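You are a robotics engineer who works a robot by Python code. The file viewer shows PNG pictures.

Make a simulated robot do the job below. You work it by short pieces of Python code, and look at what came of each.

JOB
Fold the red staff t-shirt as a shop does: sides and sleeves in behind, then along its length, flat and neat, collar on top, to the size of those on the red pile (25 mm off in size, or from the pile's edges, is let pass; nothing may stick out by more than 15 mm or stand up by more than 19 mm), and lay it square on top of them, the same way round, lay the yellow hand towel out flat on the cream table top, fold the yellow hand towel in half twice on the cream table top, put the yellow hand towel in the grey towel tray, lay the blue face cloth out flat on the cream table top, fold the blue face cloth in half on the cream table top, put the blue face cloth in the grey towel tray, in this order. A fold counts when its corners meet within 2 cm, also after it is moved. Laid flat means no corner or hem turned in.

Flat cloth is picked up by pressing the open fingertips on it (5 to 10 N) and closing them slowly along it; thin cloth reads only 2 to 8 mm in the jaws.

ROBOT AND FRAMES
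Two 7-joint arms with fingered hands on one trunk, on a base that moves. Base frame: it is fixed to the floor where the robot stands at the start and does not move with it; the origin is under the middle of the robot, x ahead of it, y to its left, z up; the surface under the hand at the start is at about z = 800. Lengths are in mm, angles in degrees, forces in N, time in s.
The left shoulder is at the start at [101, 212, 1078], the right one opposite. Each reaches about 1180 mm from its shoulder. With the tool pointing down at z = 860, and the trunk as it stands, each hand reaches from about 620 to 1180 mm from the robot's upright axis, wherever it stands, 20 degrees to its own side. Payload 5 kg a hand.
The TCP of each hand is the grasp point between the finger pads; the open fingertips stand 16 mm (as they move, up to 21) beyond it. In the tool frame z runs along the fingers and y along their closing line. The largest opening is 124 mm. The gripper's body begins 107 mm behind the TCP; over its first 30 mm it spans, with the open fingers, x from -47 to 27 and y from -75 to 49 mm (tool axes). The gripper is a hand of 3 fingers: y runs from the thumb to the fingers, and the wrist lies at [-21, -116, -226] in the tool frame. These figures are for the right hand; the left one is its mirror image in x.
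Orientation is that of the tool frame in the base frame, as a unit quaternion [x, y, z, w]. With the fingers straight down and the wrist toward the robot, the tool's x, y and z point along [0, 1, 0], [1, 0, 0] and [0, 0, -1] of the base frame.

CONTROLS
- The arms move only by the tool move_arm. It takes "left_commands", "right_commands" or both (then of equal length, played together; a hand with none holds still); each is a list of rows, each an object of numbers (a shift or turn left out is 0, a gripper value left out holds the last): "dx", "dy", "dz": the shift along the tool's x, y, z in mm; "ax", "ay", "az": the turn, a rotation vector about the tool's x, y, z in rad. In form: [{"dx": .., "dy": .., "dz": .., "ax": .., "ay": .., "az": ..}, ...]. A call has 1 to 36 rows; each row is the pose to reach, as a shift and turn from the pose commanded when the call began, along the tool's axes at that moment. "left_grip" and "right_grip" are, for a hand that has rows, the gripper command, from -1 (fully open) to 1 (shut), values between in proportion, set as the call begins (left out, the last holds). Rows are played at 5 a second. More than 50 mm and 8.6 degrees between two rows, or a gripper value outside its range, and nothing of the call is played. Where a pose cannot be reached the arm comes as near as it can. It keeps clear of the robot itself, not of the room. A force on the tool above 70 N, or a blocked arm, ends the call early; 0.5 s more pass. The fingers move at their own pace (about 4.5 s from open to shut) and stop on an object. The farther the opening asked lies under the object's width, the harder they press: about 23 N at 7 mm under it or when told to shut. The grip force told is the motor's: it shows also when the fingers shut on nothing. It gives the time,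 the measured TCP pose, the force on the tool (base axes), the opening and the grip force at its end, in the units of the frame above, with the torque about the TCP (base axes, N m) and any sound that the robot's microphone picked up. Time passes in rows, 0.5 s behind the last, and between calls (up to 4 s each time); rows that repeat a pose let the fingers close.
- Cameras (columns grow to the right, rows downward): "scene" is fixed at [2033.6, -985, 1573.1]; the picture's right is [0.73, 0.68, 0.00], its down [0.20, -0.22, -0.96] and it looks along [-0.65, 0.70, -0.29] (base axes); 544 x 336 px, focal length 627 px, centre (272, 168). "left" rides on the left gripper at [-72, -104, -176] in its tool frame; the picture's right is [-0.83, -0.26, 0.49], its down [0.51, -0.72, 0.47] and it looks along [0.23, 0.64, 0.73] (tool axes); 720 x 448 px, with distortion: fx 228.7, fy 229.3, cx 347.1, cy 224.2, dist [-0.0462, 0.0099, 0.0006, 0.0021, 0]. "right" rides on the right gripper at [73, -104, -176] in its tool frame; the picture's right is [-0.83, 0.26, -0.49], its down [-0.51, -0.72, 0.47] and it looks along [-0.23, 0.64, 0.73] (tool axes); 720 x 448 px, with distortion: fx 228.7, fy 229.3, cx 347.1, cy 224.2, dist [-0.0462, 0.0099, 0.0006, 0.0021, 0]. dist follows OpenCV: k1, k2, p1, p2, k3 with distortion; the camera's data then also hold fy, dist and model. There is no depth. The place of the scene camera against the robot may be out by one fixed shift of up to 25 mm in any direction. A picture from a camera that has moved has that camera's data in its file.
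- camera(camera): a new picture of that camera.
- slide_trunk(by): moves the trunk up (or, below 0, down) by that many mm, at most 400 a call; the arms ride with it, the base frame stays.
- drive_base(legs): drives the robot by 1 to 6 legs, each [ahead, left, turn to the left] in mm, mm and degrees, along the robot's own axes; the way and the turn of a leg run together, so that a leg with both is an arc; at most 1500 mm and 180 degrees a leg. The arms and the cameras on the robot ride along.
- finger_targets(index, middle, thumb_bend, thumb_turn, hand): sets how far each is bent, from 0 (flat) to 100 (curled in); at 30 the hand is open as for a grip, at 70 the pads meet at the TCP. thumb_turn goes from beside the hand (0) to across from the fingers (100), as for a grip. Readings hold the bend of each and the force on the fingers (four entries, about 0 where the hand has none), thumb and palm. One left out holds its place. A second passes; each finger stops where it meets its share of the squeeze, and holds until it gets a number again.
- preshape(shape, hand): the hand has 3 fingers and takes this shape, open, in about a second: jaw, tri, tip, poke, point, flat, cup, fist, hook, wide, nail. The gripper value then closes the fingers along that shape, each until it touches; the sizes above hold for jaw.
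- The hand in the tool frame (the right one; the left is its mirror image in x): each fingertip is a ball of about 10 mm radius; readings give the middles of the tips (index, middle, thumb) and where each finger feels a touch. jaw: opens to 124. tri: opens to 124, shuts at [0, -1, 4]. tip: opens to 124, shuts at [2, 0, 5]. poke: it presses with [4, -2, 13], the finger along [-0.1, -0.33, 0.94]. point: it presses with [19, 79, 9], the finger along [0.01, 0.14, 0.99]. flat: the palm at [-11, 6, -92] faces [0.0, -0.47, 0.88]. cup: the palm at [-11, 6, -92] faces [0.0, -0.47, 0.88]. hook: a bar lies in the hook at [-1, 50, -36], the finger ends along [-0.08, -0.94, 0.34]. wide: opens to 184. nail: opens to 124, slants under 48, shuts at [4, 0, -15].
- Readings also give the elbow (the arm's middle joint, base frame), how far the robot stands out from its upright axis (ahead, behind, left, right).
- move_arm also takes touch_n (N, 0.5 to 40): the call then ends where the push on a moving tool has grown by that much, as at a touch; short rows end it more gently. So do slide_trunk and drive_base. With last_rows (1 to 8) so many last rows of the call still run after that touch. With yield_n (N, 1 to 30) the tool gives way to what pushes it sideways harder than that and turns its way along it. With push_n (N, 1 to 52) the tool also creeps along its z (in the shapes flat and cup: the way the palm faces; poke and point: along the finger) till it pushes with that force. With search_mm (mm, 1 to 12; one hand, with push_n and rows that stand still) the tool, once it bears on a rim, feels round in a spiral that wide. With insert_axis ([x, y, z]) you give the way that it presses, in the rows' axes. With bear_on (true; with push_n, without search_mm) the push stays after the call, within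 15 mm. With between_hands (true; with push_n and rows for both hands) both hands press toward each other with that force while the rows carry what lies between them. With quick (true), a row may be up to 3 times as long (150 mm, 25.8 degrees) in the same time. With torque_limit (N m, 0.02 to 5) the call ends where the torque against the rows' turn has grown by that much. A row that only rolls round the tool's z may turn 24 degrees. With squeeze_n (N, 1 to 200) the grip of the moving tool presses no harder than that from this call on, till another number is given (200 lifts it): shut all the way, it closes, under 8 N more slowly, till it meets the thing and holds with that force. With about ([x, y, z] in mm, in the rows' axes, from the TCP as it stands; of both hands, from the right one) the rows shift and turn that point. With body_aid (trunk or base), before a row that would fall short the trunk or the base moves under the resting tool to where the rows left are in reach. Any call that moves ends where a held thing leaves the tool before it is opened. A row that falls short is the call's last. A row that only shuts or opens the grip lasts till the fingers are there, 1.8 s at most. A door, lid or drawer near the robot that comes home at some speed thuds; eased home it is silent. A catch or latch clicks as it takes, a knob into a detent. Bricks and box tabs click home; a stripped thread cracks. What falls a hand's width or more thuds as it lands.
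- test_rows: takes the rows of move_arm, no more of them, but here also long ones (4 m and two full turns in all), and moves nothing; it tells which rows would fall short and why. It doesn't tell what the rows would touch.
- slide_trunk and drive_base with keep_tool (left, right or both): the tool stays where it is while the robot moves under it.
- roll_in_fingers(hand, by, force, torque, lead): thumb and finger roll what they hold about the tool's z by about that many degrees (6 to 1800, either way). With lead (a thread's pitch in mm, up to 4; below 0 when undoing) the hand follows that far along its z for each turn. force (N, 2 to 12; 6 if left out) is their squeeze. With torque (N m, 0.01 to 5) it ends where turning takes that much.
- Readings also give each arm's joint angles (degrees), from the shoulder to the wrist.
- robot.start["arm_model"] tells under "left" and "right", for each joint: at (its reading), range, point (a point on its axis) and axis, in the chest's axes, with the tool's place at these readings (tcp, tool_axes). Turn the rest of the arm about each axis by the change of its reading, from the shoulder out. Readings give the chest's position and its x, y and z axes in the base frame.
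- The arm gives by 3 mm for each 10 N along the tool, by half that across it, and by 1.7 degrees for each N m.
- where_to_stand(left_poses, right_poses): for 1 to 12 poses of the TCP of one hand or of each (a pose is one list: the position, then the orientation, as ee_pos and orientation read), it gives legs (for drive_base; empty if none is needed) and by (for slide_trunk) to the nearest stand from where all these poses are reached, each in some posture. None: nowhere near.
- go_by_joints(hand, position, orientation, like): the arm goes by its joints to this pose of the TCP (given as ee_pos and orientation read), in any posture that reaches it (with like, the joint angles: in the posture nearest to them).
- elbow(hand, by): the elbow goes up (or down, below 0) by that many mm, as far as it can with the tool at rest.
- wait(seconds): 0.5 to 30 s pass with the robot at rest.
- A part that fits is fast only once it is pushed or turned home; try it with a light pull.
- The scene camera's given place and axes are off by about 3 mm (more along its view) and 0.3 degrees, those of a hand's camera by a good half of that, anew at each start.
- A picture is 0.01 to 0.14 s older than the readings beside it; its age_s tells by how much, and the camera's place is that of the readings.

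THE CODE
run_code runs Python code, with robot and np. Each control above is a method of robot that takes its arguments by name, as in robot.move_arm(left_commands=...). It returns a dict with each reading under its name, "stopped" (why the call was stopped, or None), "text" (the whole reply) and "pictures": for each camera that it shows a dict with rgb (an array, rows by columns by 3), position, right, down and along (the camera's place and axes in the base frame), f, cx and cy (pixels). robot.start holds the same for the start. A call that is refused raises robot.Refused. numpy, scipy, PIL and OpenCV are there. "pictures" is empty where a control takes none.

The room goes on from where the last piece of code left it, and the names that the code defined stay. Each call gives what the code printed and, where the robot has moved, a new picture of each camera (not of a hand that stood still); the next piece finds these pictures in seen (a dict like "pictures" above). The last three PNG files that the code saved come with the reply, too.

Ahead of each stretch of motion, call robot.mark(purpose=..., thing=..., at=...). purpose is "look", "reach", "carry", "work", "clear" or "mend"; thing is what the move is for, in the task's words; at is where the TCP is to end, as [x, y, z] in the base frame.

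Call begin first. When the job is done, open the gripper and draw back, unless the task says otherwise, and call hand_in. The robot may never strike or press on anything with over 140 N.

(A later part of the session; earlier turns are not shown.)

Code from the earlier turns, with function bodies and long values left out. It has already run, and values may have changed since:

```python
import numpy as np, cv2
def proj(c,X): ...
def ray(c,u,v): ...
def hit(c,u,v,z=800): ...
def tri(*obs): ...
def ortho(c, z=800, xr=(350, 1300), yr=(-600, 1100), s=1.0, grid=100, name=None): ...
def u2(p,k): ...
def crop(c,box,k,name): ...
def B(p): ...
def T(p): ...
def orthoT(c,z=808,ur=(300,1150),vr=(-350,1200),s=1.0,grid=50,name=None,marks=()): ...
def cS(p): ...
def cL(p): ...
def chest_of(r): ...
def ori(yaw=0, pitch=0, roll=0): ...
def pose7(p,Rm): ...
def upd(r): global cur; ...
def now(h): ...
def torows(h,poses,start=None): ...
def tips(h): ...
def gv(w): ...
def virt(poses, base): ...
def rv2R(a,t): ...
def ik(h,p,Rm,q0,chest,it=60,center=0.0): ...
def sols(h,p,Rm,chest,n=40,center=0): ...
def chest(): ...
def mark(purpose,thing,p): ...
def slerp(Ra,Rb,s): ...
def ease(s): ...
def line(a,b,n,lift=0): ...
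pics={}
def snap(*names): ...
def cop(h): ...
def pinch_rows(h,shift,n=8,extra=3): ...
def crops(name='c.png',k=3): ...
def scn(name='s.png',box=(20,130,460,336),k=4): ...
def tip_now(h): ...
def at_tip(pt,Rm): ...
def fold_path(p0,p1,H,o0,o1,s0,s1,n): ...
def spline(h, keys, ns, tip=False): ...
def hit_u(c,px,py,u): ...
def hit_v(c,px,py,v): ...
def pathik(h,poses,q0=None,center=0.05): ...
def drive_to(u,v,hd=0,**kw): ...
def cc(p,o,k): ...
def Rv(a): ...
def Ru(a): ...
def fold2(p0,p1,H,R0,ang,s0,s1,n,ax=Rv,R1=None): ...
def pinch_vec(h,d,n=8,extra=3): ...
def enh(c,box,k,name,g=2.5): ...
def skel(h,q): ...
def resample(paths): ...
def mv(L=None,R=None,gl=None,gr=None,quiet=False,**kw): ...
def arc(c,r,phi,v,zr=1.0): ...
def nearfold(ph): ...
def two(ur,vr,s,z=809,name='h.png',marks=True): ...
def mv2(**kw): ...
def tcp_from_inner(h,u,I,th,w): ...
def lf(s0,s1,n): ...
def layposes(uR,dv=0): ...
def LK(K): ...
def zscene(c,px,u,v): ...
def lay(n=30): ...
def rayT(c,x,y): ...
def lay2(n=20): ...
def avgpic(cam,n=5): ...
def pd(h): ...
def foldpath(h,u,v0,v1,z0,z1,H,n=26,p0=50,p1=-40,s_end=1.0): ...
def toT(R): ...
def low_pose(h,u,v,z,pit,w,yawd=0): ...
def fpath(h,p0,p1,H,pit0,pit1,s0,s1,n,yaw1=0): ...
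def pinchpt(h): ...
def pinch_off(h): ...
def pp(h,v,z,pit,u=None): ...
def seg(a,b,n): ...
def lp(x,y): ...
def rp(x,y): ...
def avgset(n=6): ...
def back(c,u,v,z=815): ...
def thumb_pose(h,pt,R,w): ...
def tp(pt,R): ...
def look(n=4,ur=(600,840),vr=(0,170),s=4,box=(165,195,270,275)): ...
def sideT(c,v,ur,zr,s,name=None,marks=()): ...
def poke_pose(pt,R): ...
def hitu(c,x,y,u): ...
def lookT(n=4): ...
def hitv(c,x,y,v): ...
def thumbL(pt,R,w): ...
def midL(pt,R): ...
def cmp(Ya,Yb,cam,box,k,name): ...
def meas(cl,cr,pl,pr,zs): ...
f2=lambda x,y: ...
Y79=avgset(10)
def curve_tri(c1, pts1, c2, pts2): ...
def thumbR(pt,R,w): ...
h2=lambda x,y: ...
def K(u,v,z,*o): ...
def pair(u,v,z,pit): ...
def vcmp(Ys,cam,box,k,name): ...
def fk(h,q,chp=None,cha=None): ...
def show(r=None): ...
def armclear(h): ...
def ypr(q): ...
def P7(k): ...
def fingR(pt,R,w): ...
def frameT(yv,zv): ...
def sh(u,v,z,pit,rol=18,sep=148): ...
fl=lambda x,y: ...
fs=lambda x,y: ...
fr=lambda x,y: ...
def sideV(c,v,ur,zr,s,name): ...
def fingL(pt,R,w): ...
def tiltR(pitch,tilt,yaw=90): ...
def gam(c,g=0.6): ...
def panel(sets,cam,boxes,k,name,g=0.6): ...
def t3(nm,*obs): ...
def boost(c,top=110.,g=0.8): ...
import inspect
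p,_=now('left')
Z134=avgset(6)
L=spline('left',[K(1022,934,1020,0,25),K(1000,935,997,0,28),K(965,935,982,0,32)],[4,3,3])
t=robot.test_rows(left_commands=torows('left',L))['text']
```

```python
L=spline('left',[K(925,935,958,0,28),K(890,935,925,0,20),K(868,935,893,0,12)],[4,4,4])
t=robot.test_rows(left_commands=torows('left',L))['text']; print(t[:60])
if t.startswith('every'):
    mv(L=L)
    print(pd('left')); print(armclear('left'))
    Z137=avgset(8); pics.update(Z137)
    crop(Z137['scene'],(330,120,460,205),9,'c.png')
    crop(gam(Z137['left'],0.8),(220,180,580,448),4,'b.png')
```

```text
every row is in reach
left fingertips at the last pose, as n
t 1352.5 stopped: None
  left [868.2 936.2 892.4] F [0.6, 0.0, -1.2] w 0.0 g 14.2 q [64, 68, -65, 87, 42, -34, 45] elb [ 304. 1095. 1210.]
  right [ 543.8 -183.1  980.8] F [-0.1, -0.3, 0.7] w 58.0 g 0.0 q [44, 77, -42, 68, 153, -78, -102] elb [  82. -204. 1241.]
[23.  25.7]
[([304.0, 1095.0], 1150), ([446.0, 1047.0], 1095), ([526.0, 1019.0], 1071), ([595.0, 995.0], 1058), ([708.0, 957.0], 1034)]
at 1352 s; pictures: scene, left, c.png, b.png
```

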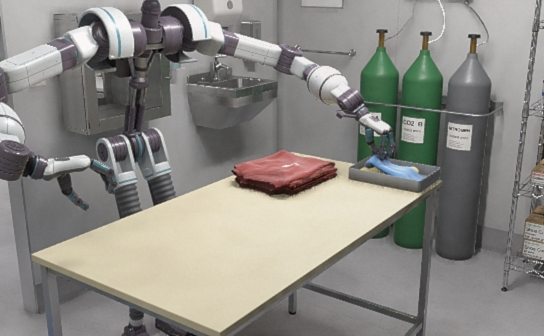

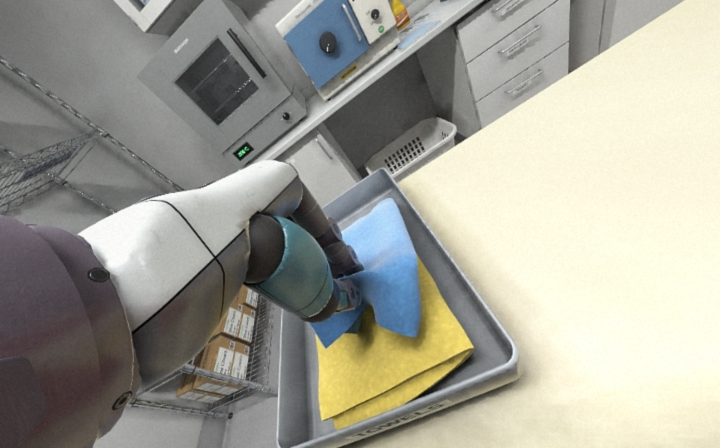

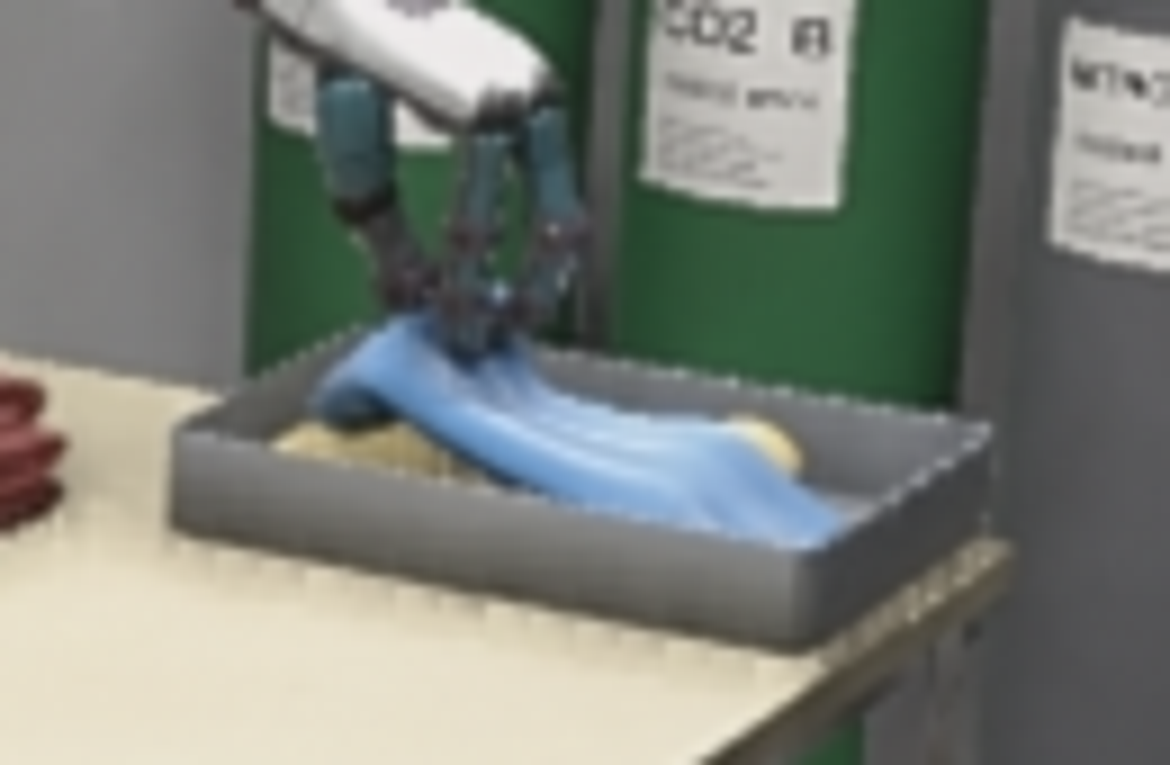

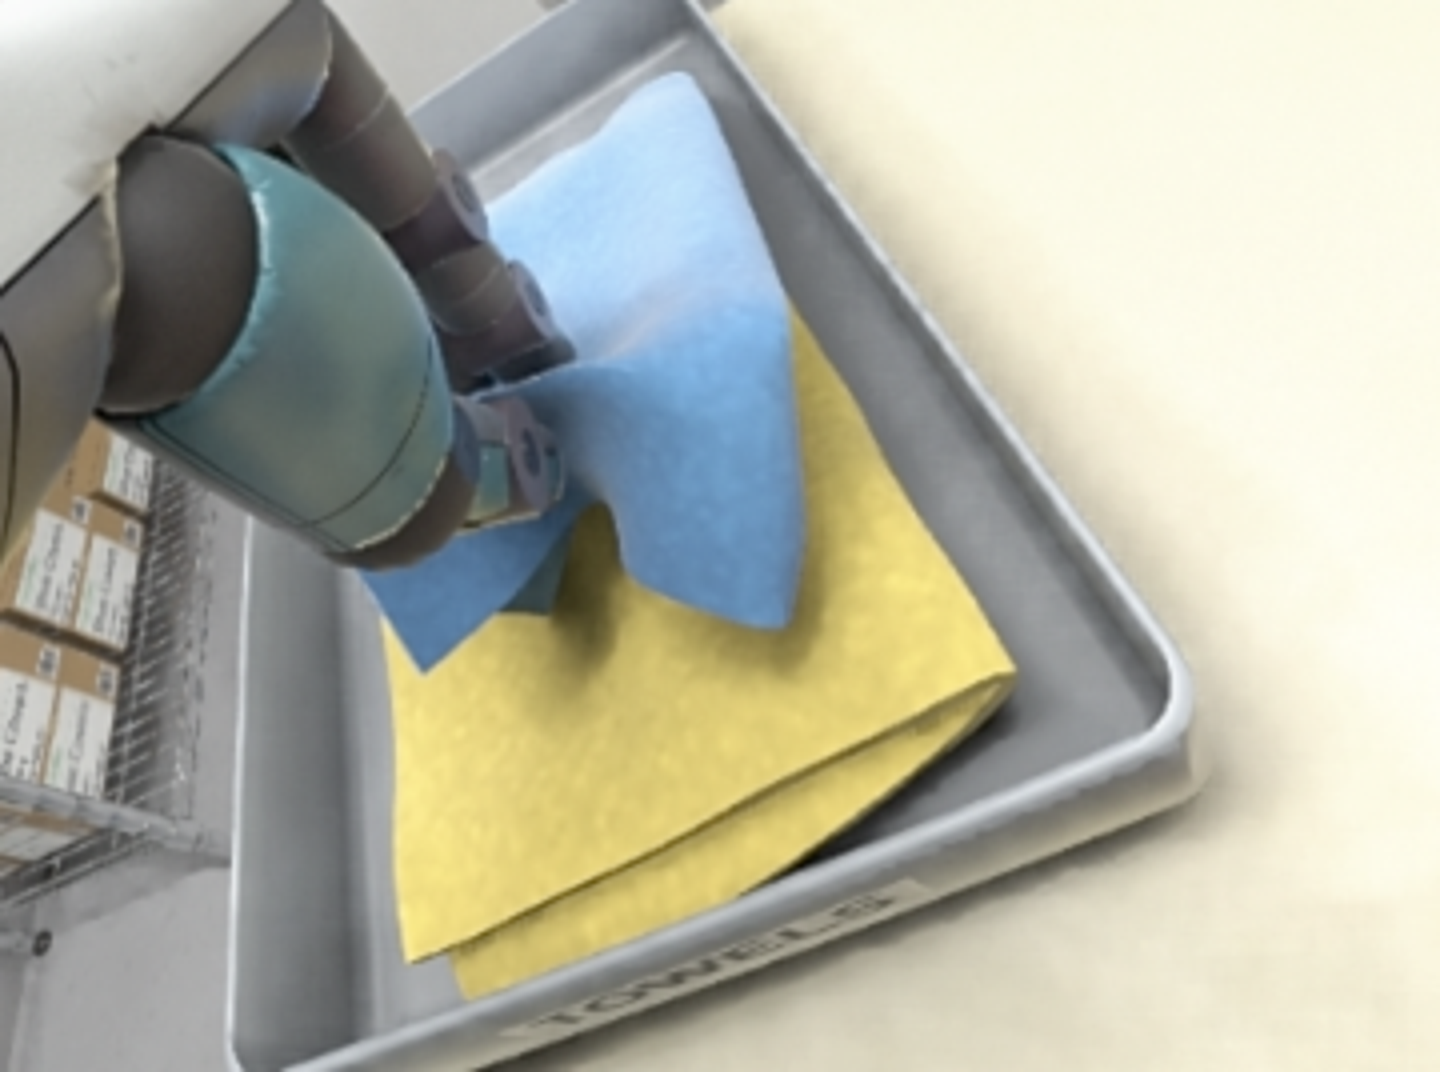

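```python
print(T(np.array(Z137['left']['position'])).round(0))
orthoT(gam(Z137['left'],0.9),z=822,ur=(740,1080),vr=(830,1070),s=3.6,grid=20,name='a.png')
Y=Y79 if 'left' in Y79 else None
print(T(np.array(Y79['left']['position'])).round(0))
orthoT(gam(Y79['left'],0.9),z=822,ur=(740,1080),vr=(830,1070),s=3.6,grid=20,name='b.png')
crop(gam(Y79['left'],0.9),(420,268,480,313),16,'c.png')
```

```text
[ 730.  863. 1043.]
[ 769. 1088. 1045.]
at 1352 s; pictures: a.png, b.png, c.png
```

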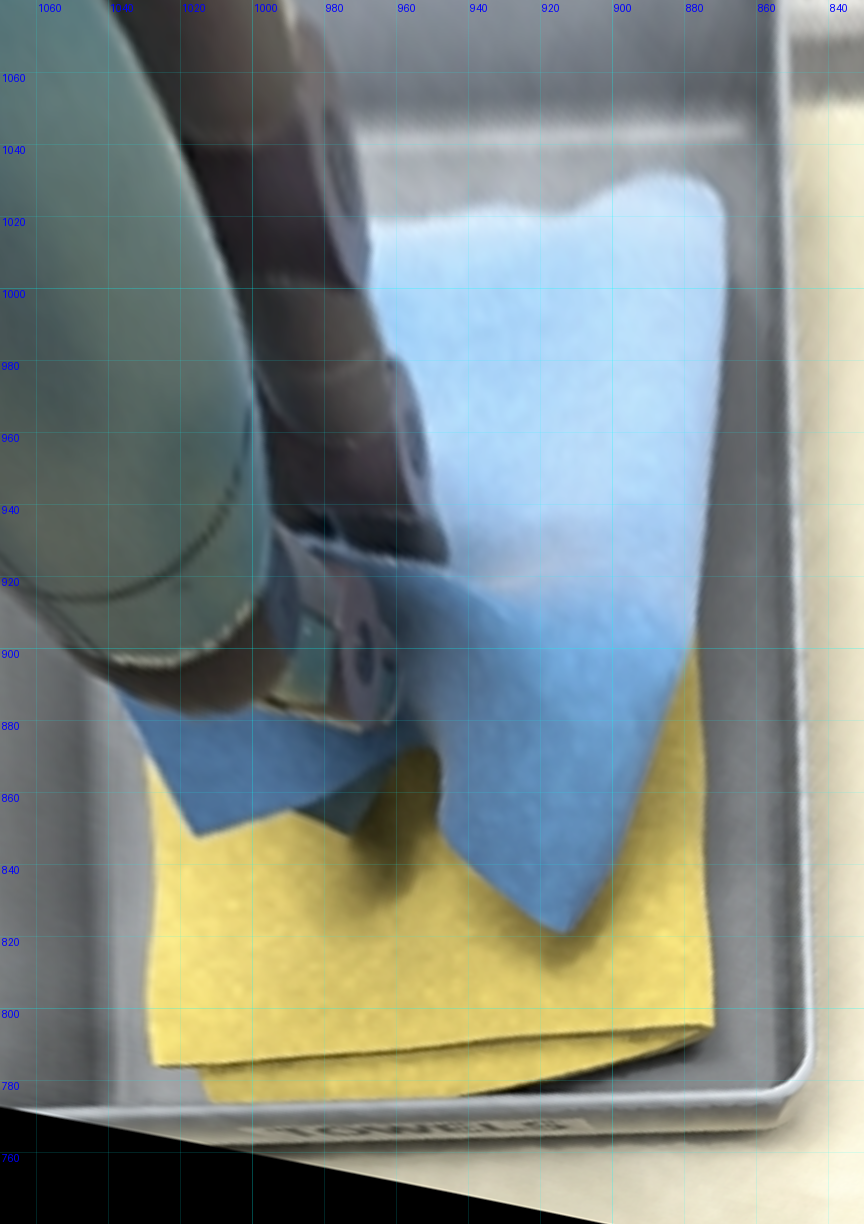

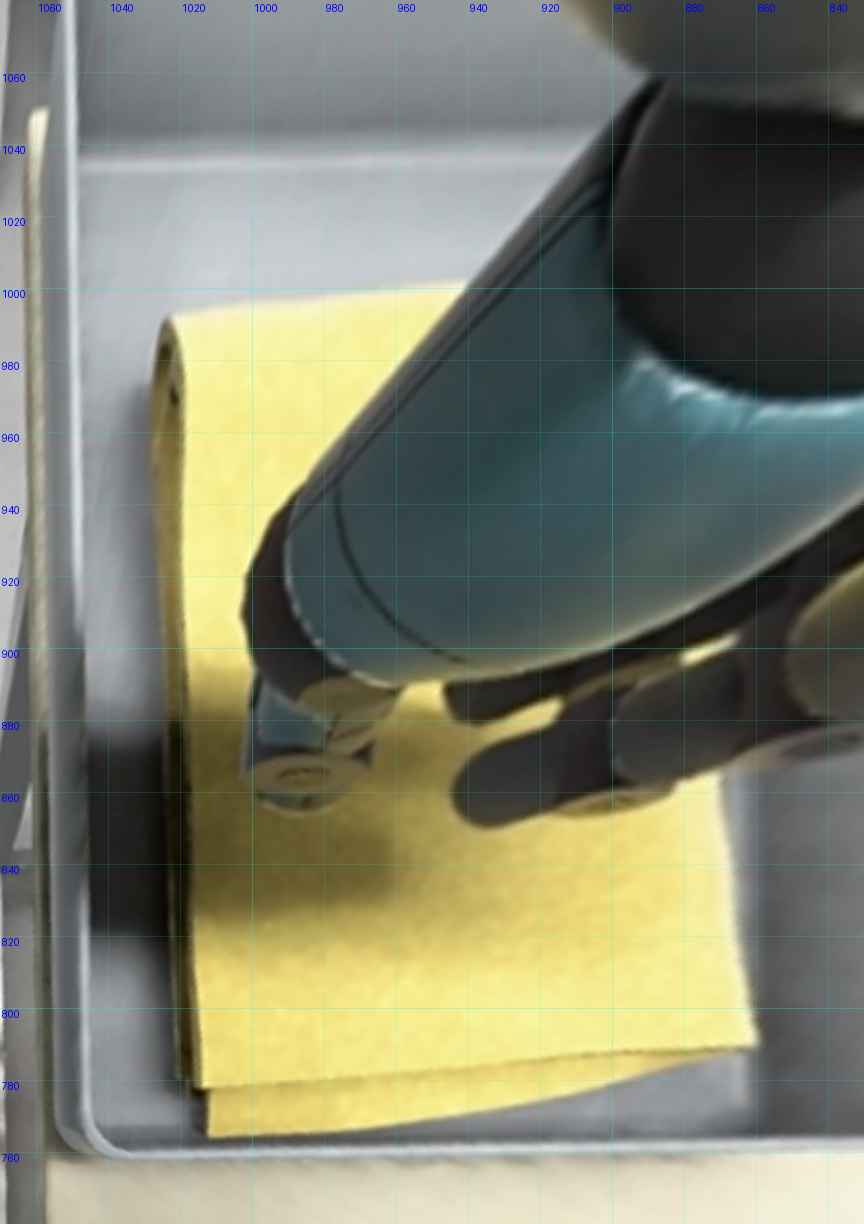

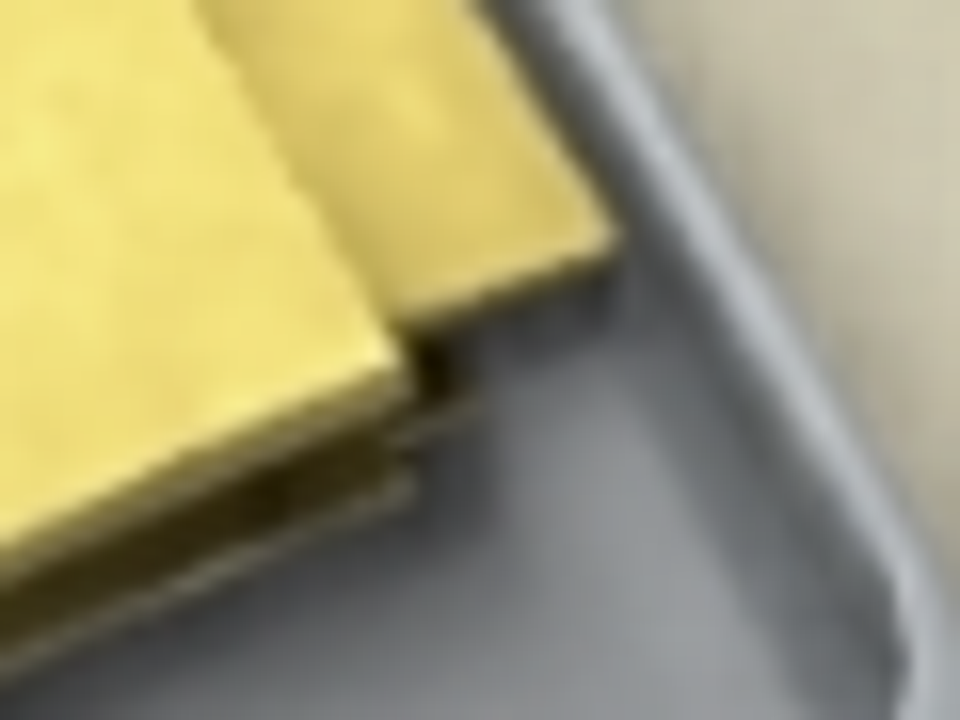

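```python
L=[K(869,936,887,0,10),K(872,935,882,0,8),K(876,933,877,0,6),K(881,931,873,0,4),K(885,930,870,0,2)]
mv(L=L,touch_n=2)
print(pd('left'))
Z138=avgset(8); pics.update(Z138)
crop(Z138['scene'],(330,120,460,205),9,'c.png')
crop(gam(Z138['left'],0.8),(220,180,580,448),4,'b.png')
```

```text
t 1354.1 stopped: None
  left [885.1 929.8 870.1] F [0.3, -0.2, -1.1] w 0.0 g 14.0 q [69, 62, -68, 78, 56, -41, 31] elb [ 347. 1066. 1201.]
  right [ 544.  -183.2  980.5] F [-0.1, -0.4, 0.6] w 58.0 g 0.0 q [44, 77, -42, 68, 153, -78, -102] elb [  82. -204. 1241.]
[24.1 27. ]
at 1354 s; pictures: scene, left, c.png, b.png
```

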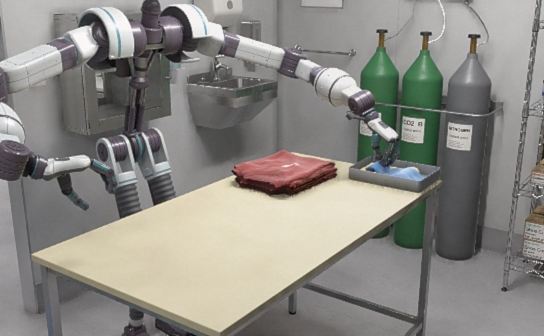

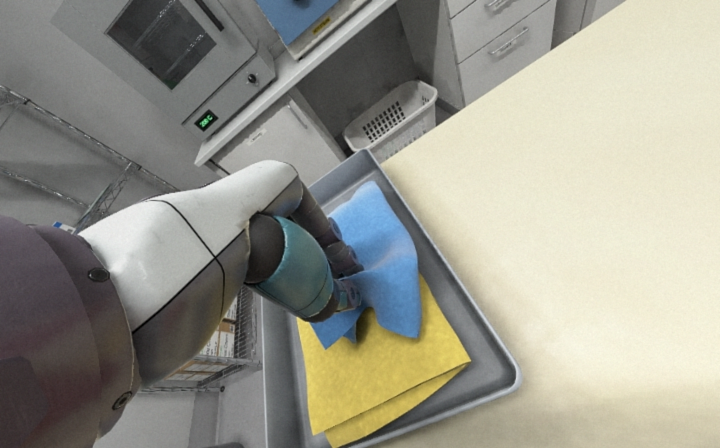

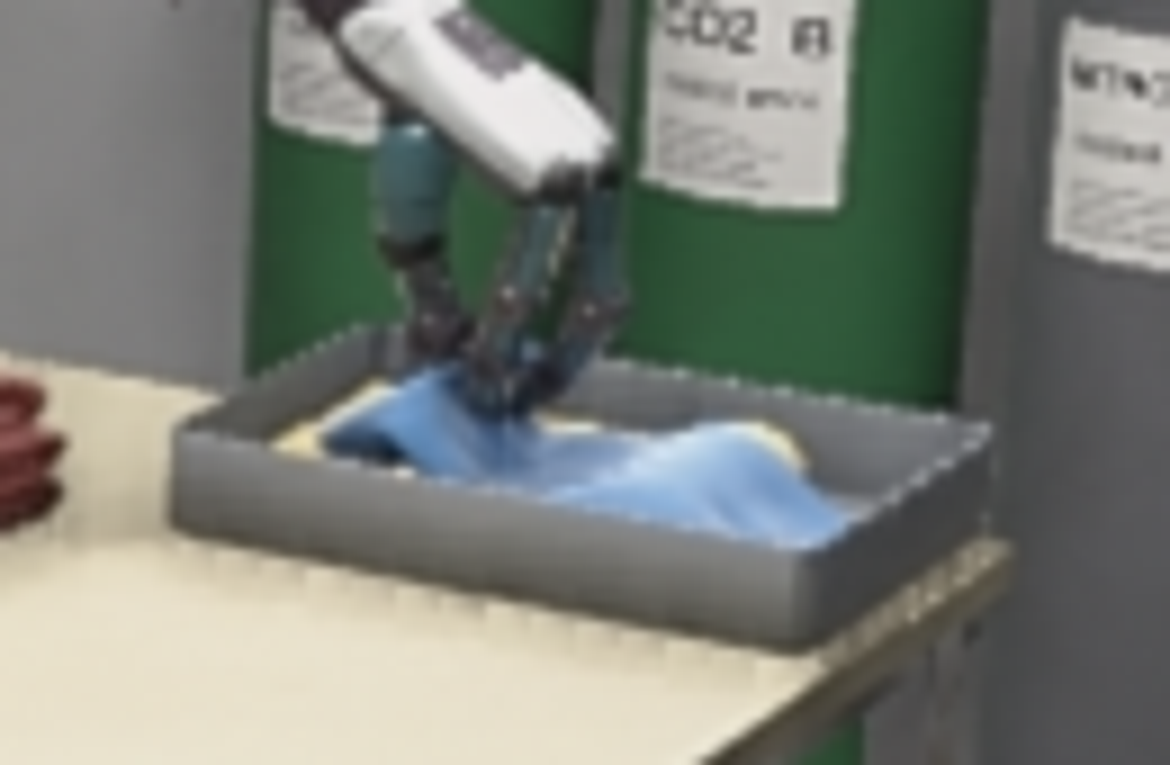

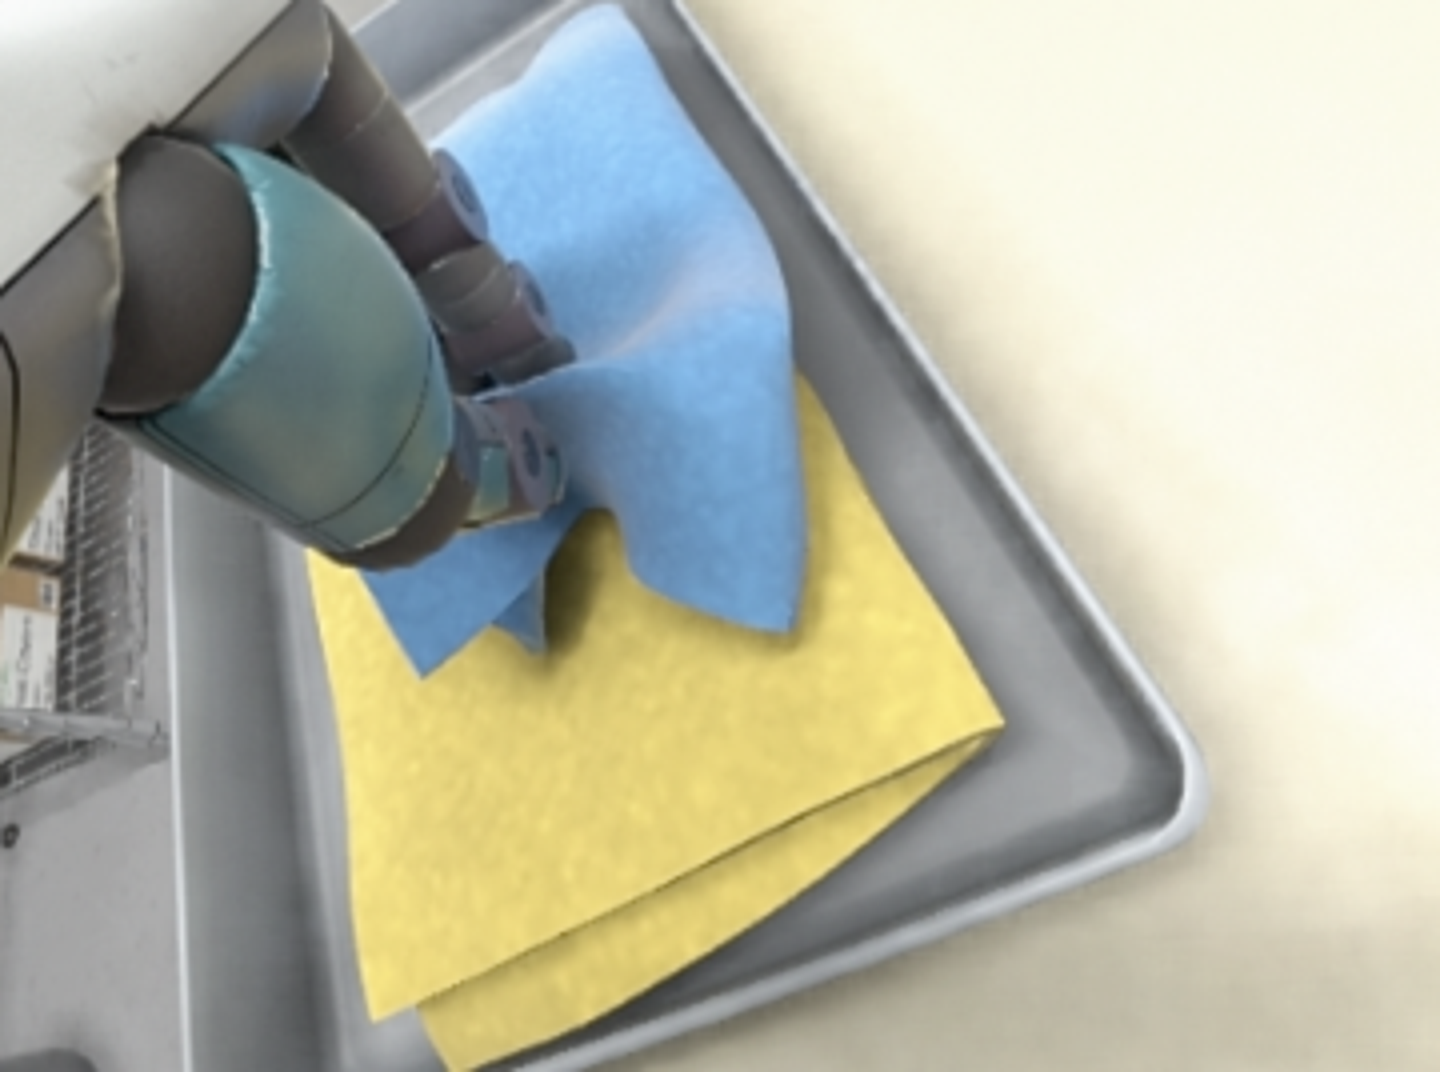

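```python
R1=ori(0,1)
L=[K(887,929,866,0,1),K(888,929,862,0,1),K(889,929,858,0,1),K(889,929,855,0,1)]
mv(L=L,touch_n=1.3)
t=np.array(tips('left')); f0=t[:2].mean(0); print(t.round(1))
p,_=now('left')
L=[(p+np.array([-du,0,0]),R1) for du in (1,3,6,9,12,15,18,20)]
mark('clear','blue face cloth',L[-1][0])
mv(L=L,gl=gv(40))
print(np.round(tips('left'),1))
Z139=avgset(8); pics.update(Z139)
crop(Z139['scene'],(330,120,460,205),9,'c.png')
crop(gam(Z139['left'],0.8),(220,130,580,448),4,'b.png')
```

```text
t 1355.5 stopped: stopped in row 4 (left hand): the force on the tool changed by as much as was asked; the commanded pose now lies on the row's line, as far along as the tool got
  left [888.5 928.9 860.1] F [-0.2, -0.5, -0.3] w 0.0 g 13.6 q [70, 60, -68, 75, 58, -42, 29] elb [ 355. 1059. 1195.]
  right [ 543.4 -183.1  980.8] F [-0.3, -0.2, 0.7] w 58.0 g 0.0 q [44, 77, -42, 68, 153, -78, -102] elb [  82. -204. 1241.]
!! stopped in row 4 (left hand): the force on the tool changed by as much as was asked; the commanded pose now lies on the row's line, as far along as the tool got []
[[889.6 920.4 856.5]
 [894.9 944.9 855.4]
 [870.  934.4 855.8]]
t 1357.5 stopped: None
  left [868.8 929.1 859.8] F [0.2, -0.2, -1.0] w 40.7 g 0.0 q [68, 63, -67, 79, 56, -42, 32] elb [ 339. 1071. 1199.]
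  right [ 543.8 -183.   980.9] F [0.0, -0.2, 0.7] w 58.0 g 0.1 q [44, 77, -42, 68, 153, -78, -102] elb [  82. -204. 1241.]
[[897.6 919.7 855.7]
 [898.1 944.4 856.1]
 [837.8 929.3 855.2]]
at 1358 s; pictures: scene, left, c.png, b.png
```

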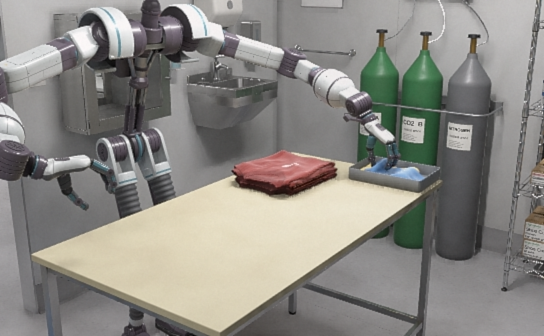

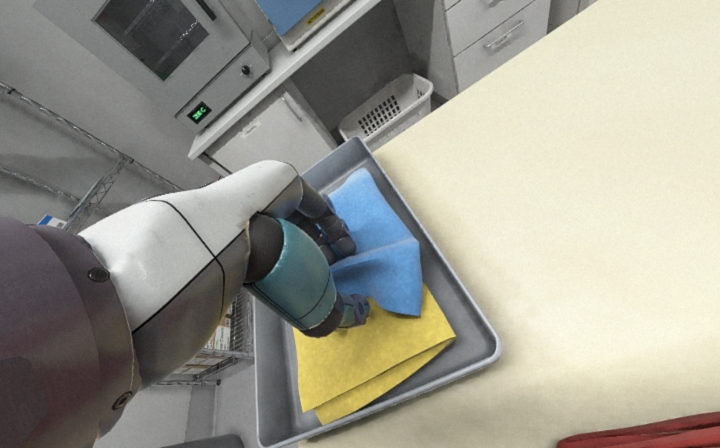

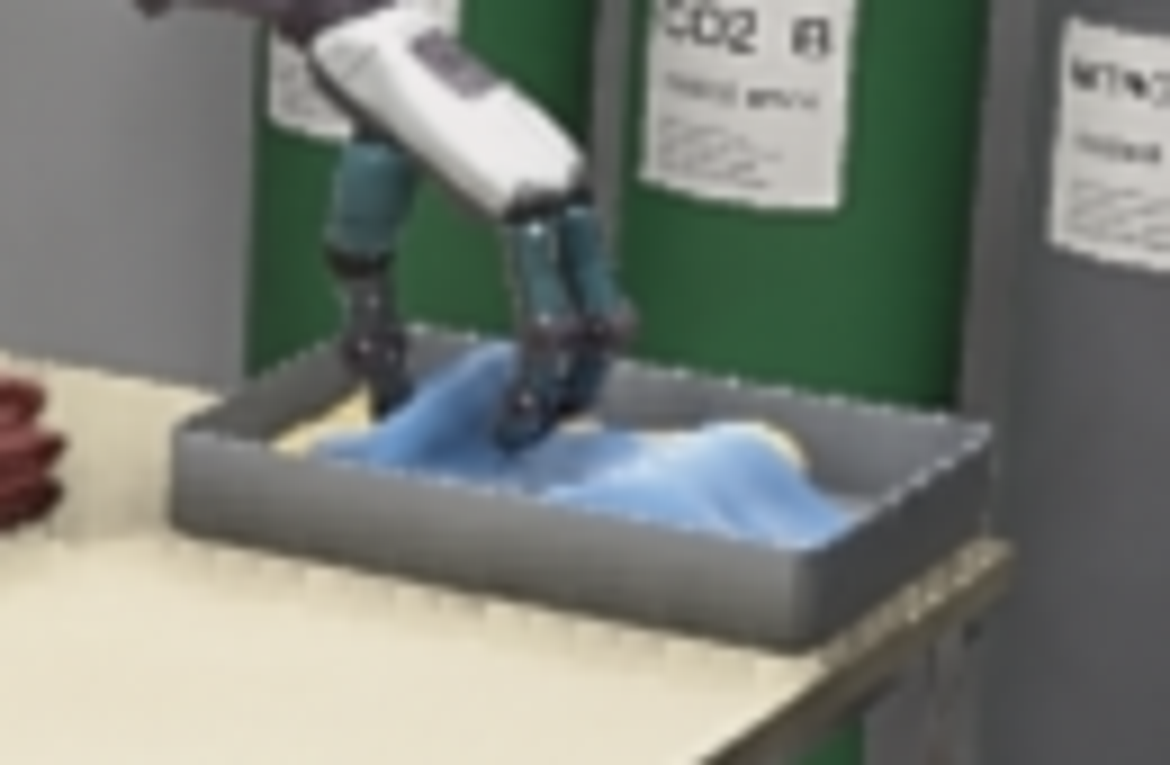

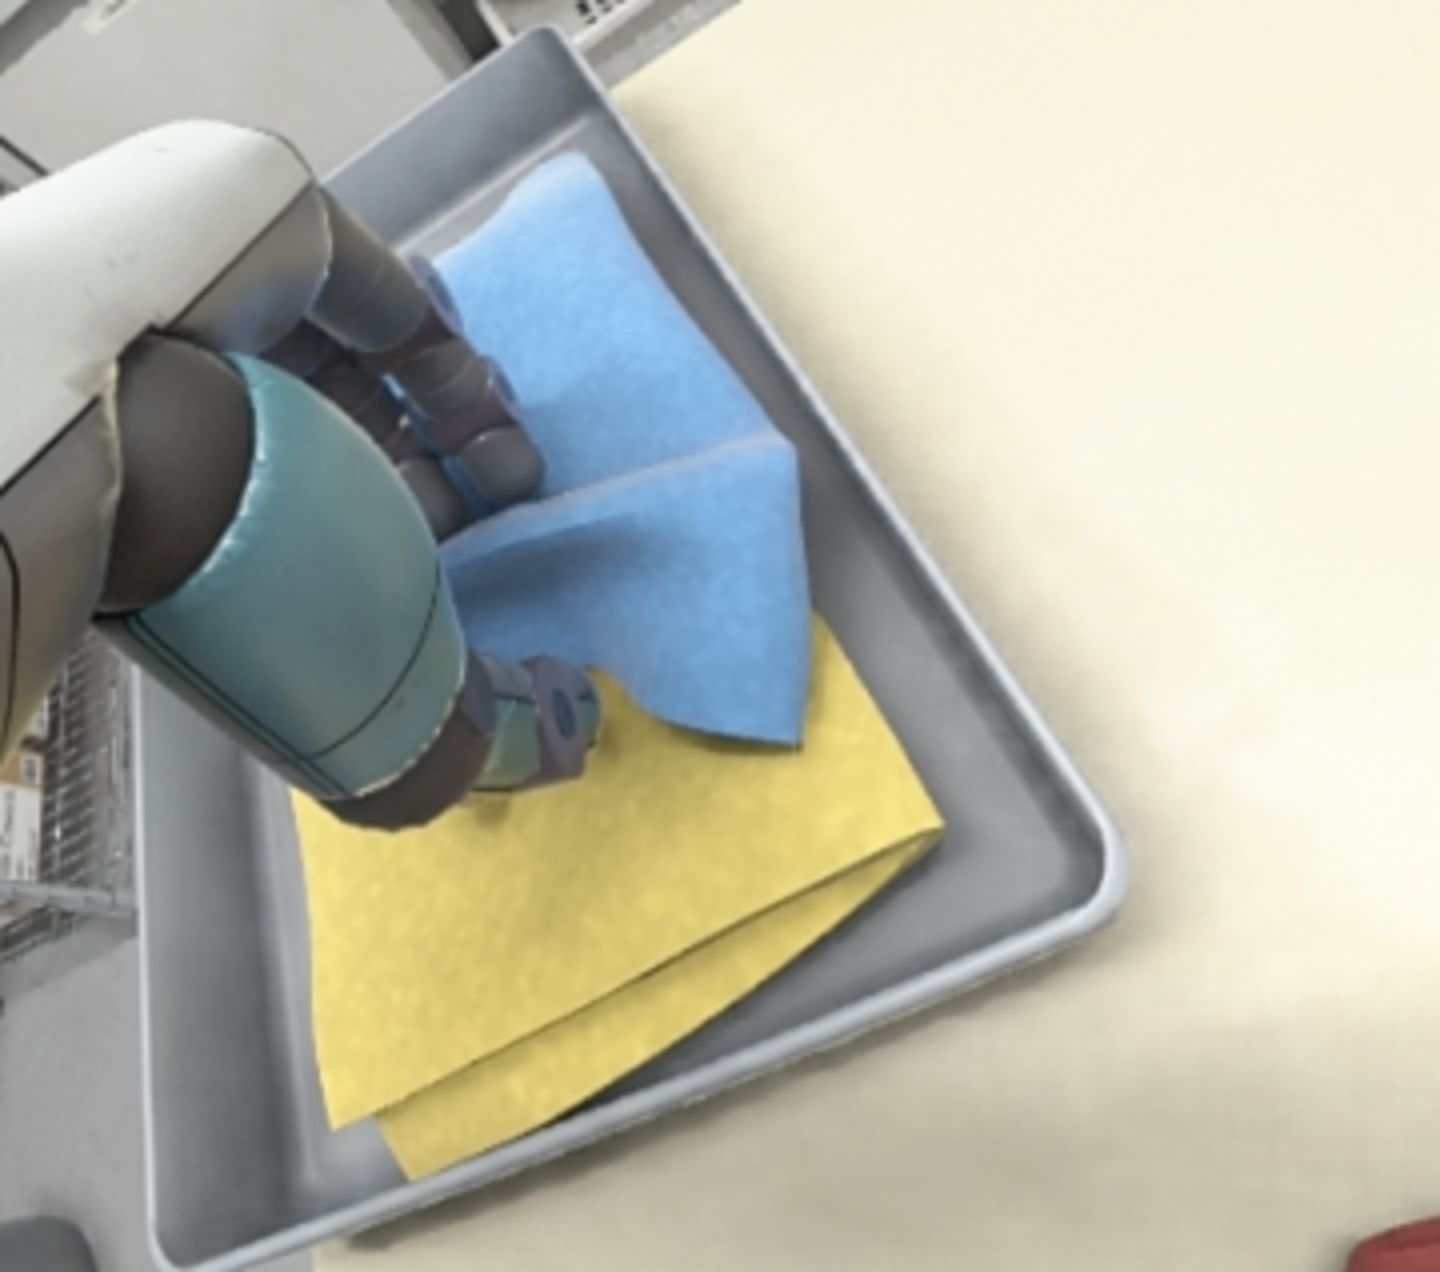

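```python
p,_=now('left')
L=[(p+np.array([2,0,10]),R1),(p+np.array([3,0,24]),R1),(p+np.array([4,4,40]),R1)]+[K(880,955,915,0,0),K(888,985,925,0,0),K(893,1005,930,0,0),K(895,1012,932,0,0)]
assert robot.test_rows(left_commands=torows('left',L))['text'].startswith('every')
mv(L=L,gl=gv(30))
Z140=avgset(8); pics.update(Z140)
print(T(np.array(Z140['left']['position'])).round(0))
crop(Z140['scene'],(330,120,460,205),9,'c.png')
orthoT(gam(Z140['left'],0.9),z=835,ur=(740,1080),vr=(830,1070),s=3.6,grid=20,name='a.png')
```

```text
t 1359.3 stopped: None
  left [ 894.6 1011.6  932.2] F [0.1, -0.1, -0.8] w 31.7 g 0.2 q [74, 64, -65, 71, 70, -46, 14] elb [ 345. 1077. 1228.]
  right [ 543.6 -183.1  980.9] F [0.1, -0.3, 0.7] w 58.0 g 0.1 q [44, 77, -42, 68, 153, -78, -102] elb [  82. -204. 1241.]
[ 791.  939. 1109.]
at 1359 s; pictures: scene, left, c.png, a.png
```

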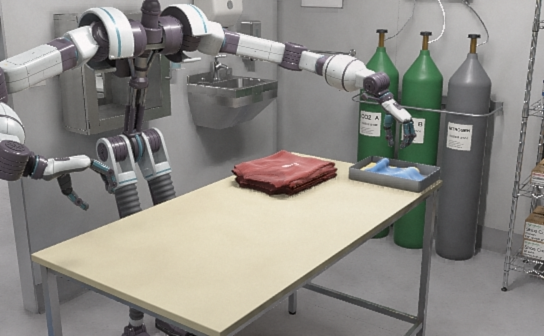

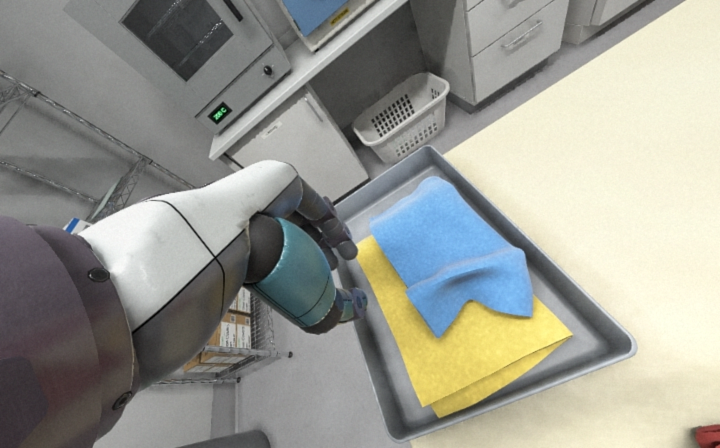

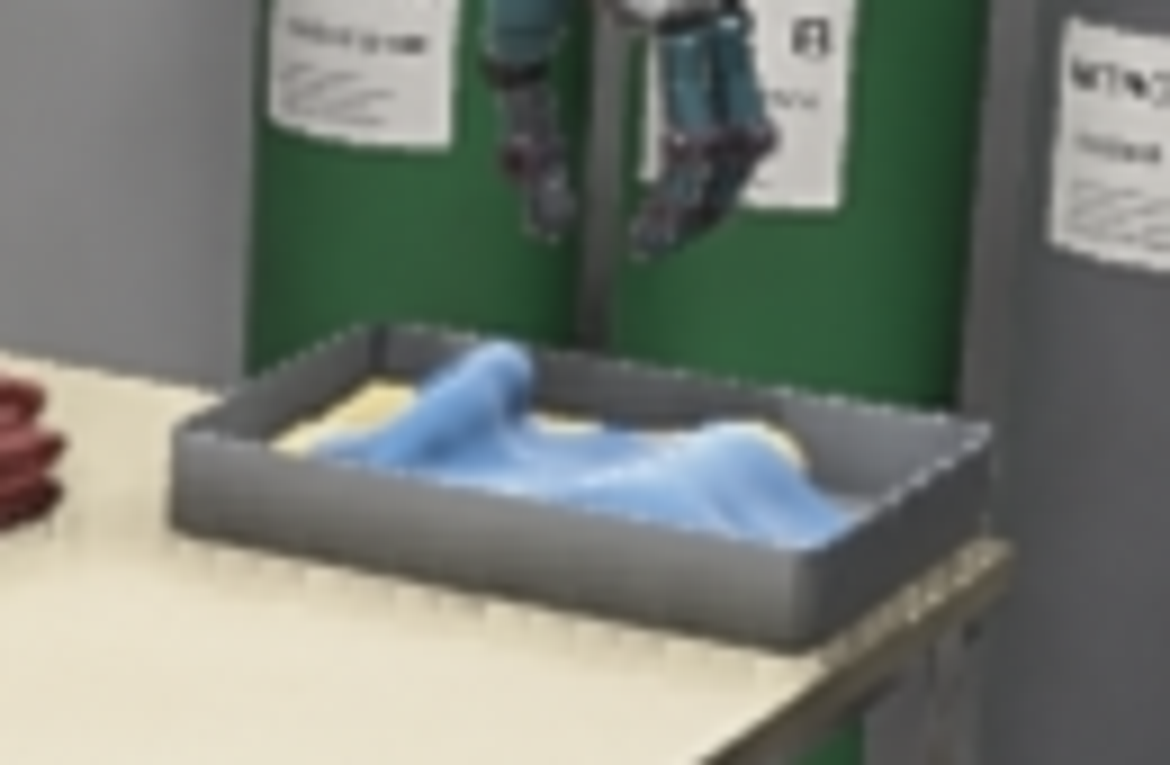

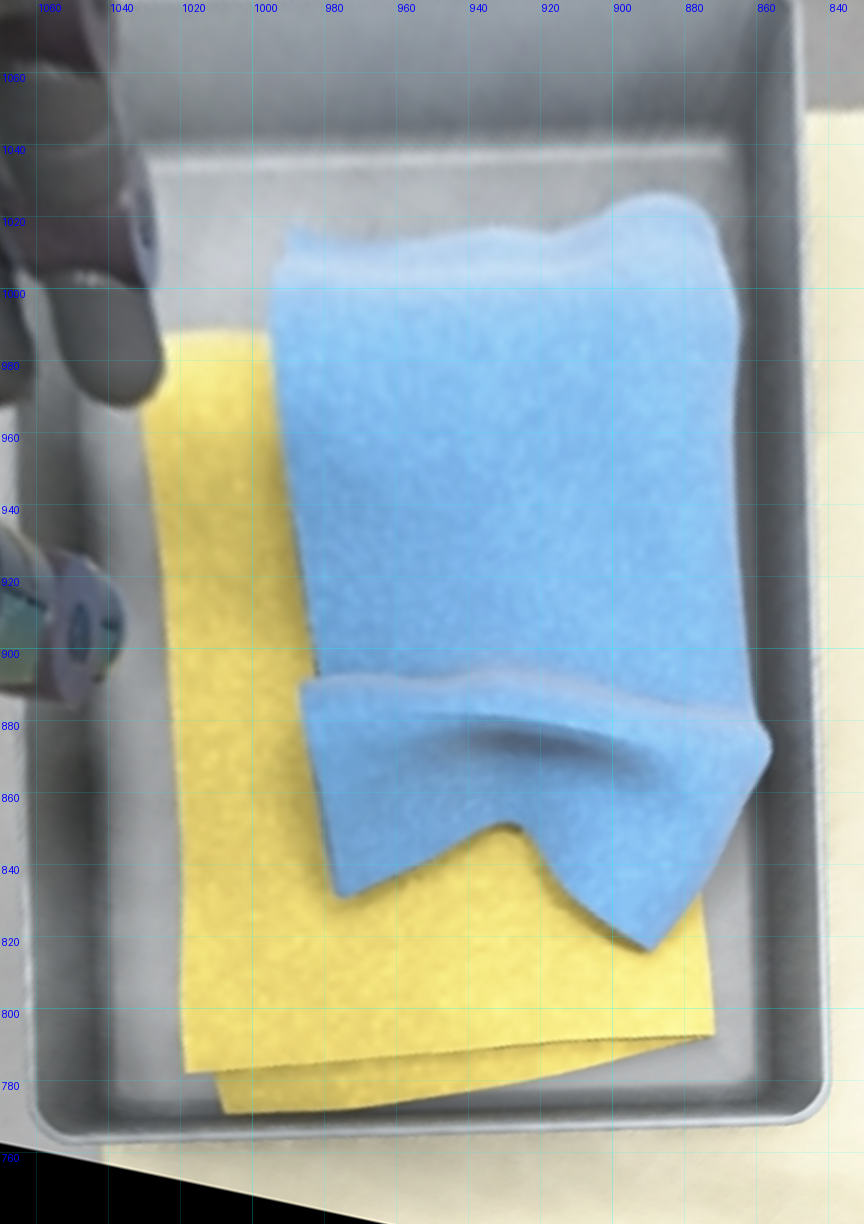

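```python
for r in (40,-40):
    print(r,toT(ori(0,-15,r)).round(2).T)
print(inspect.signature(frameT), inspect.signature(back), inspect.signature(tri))
crop(gam(Z140['left'],0.9),(390,235,550,350),8,'a.png')
crop(Z140['scene'],(355,148,415,180),20,'b.png')
for pt in [(888,985,872),(860,980,855),(831,975,836),(885,925,872)]:
    print(pt, np.round(back(Z140['scene'],*pt),1), np.round(back(Z140['left'],*pt),1))
```

```text
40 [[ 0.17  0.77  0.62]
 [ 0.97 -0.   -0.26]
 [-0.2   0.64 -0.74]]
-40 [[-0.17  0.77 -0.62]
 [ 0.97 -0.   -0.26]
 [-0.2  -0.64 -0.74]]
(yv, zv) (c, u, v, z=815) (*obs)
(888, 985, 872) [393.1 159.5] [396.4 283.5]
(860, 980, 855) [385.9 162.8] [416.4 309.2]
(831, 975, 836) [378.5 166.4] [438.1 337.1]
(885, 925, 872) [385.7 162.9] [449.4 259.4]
at 1359 s; pictures: a.png, b.png
```

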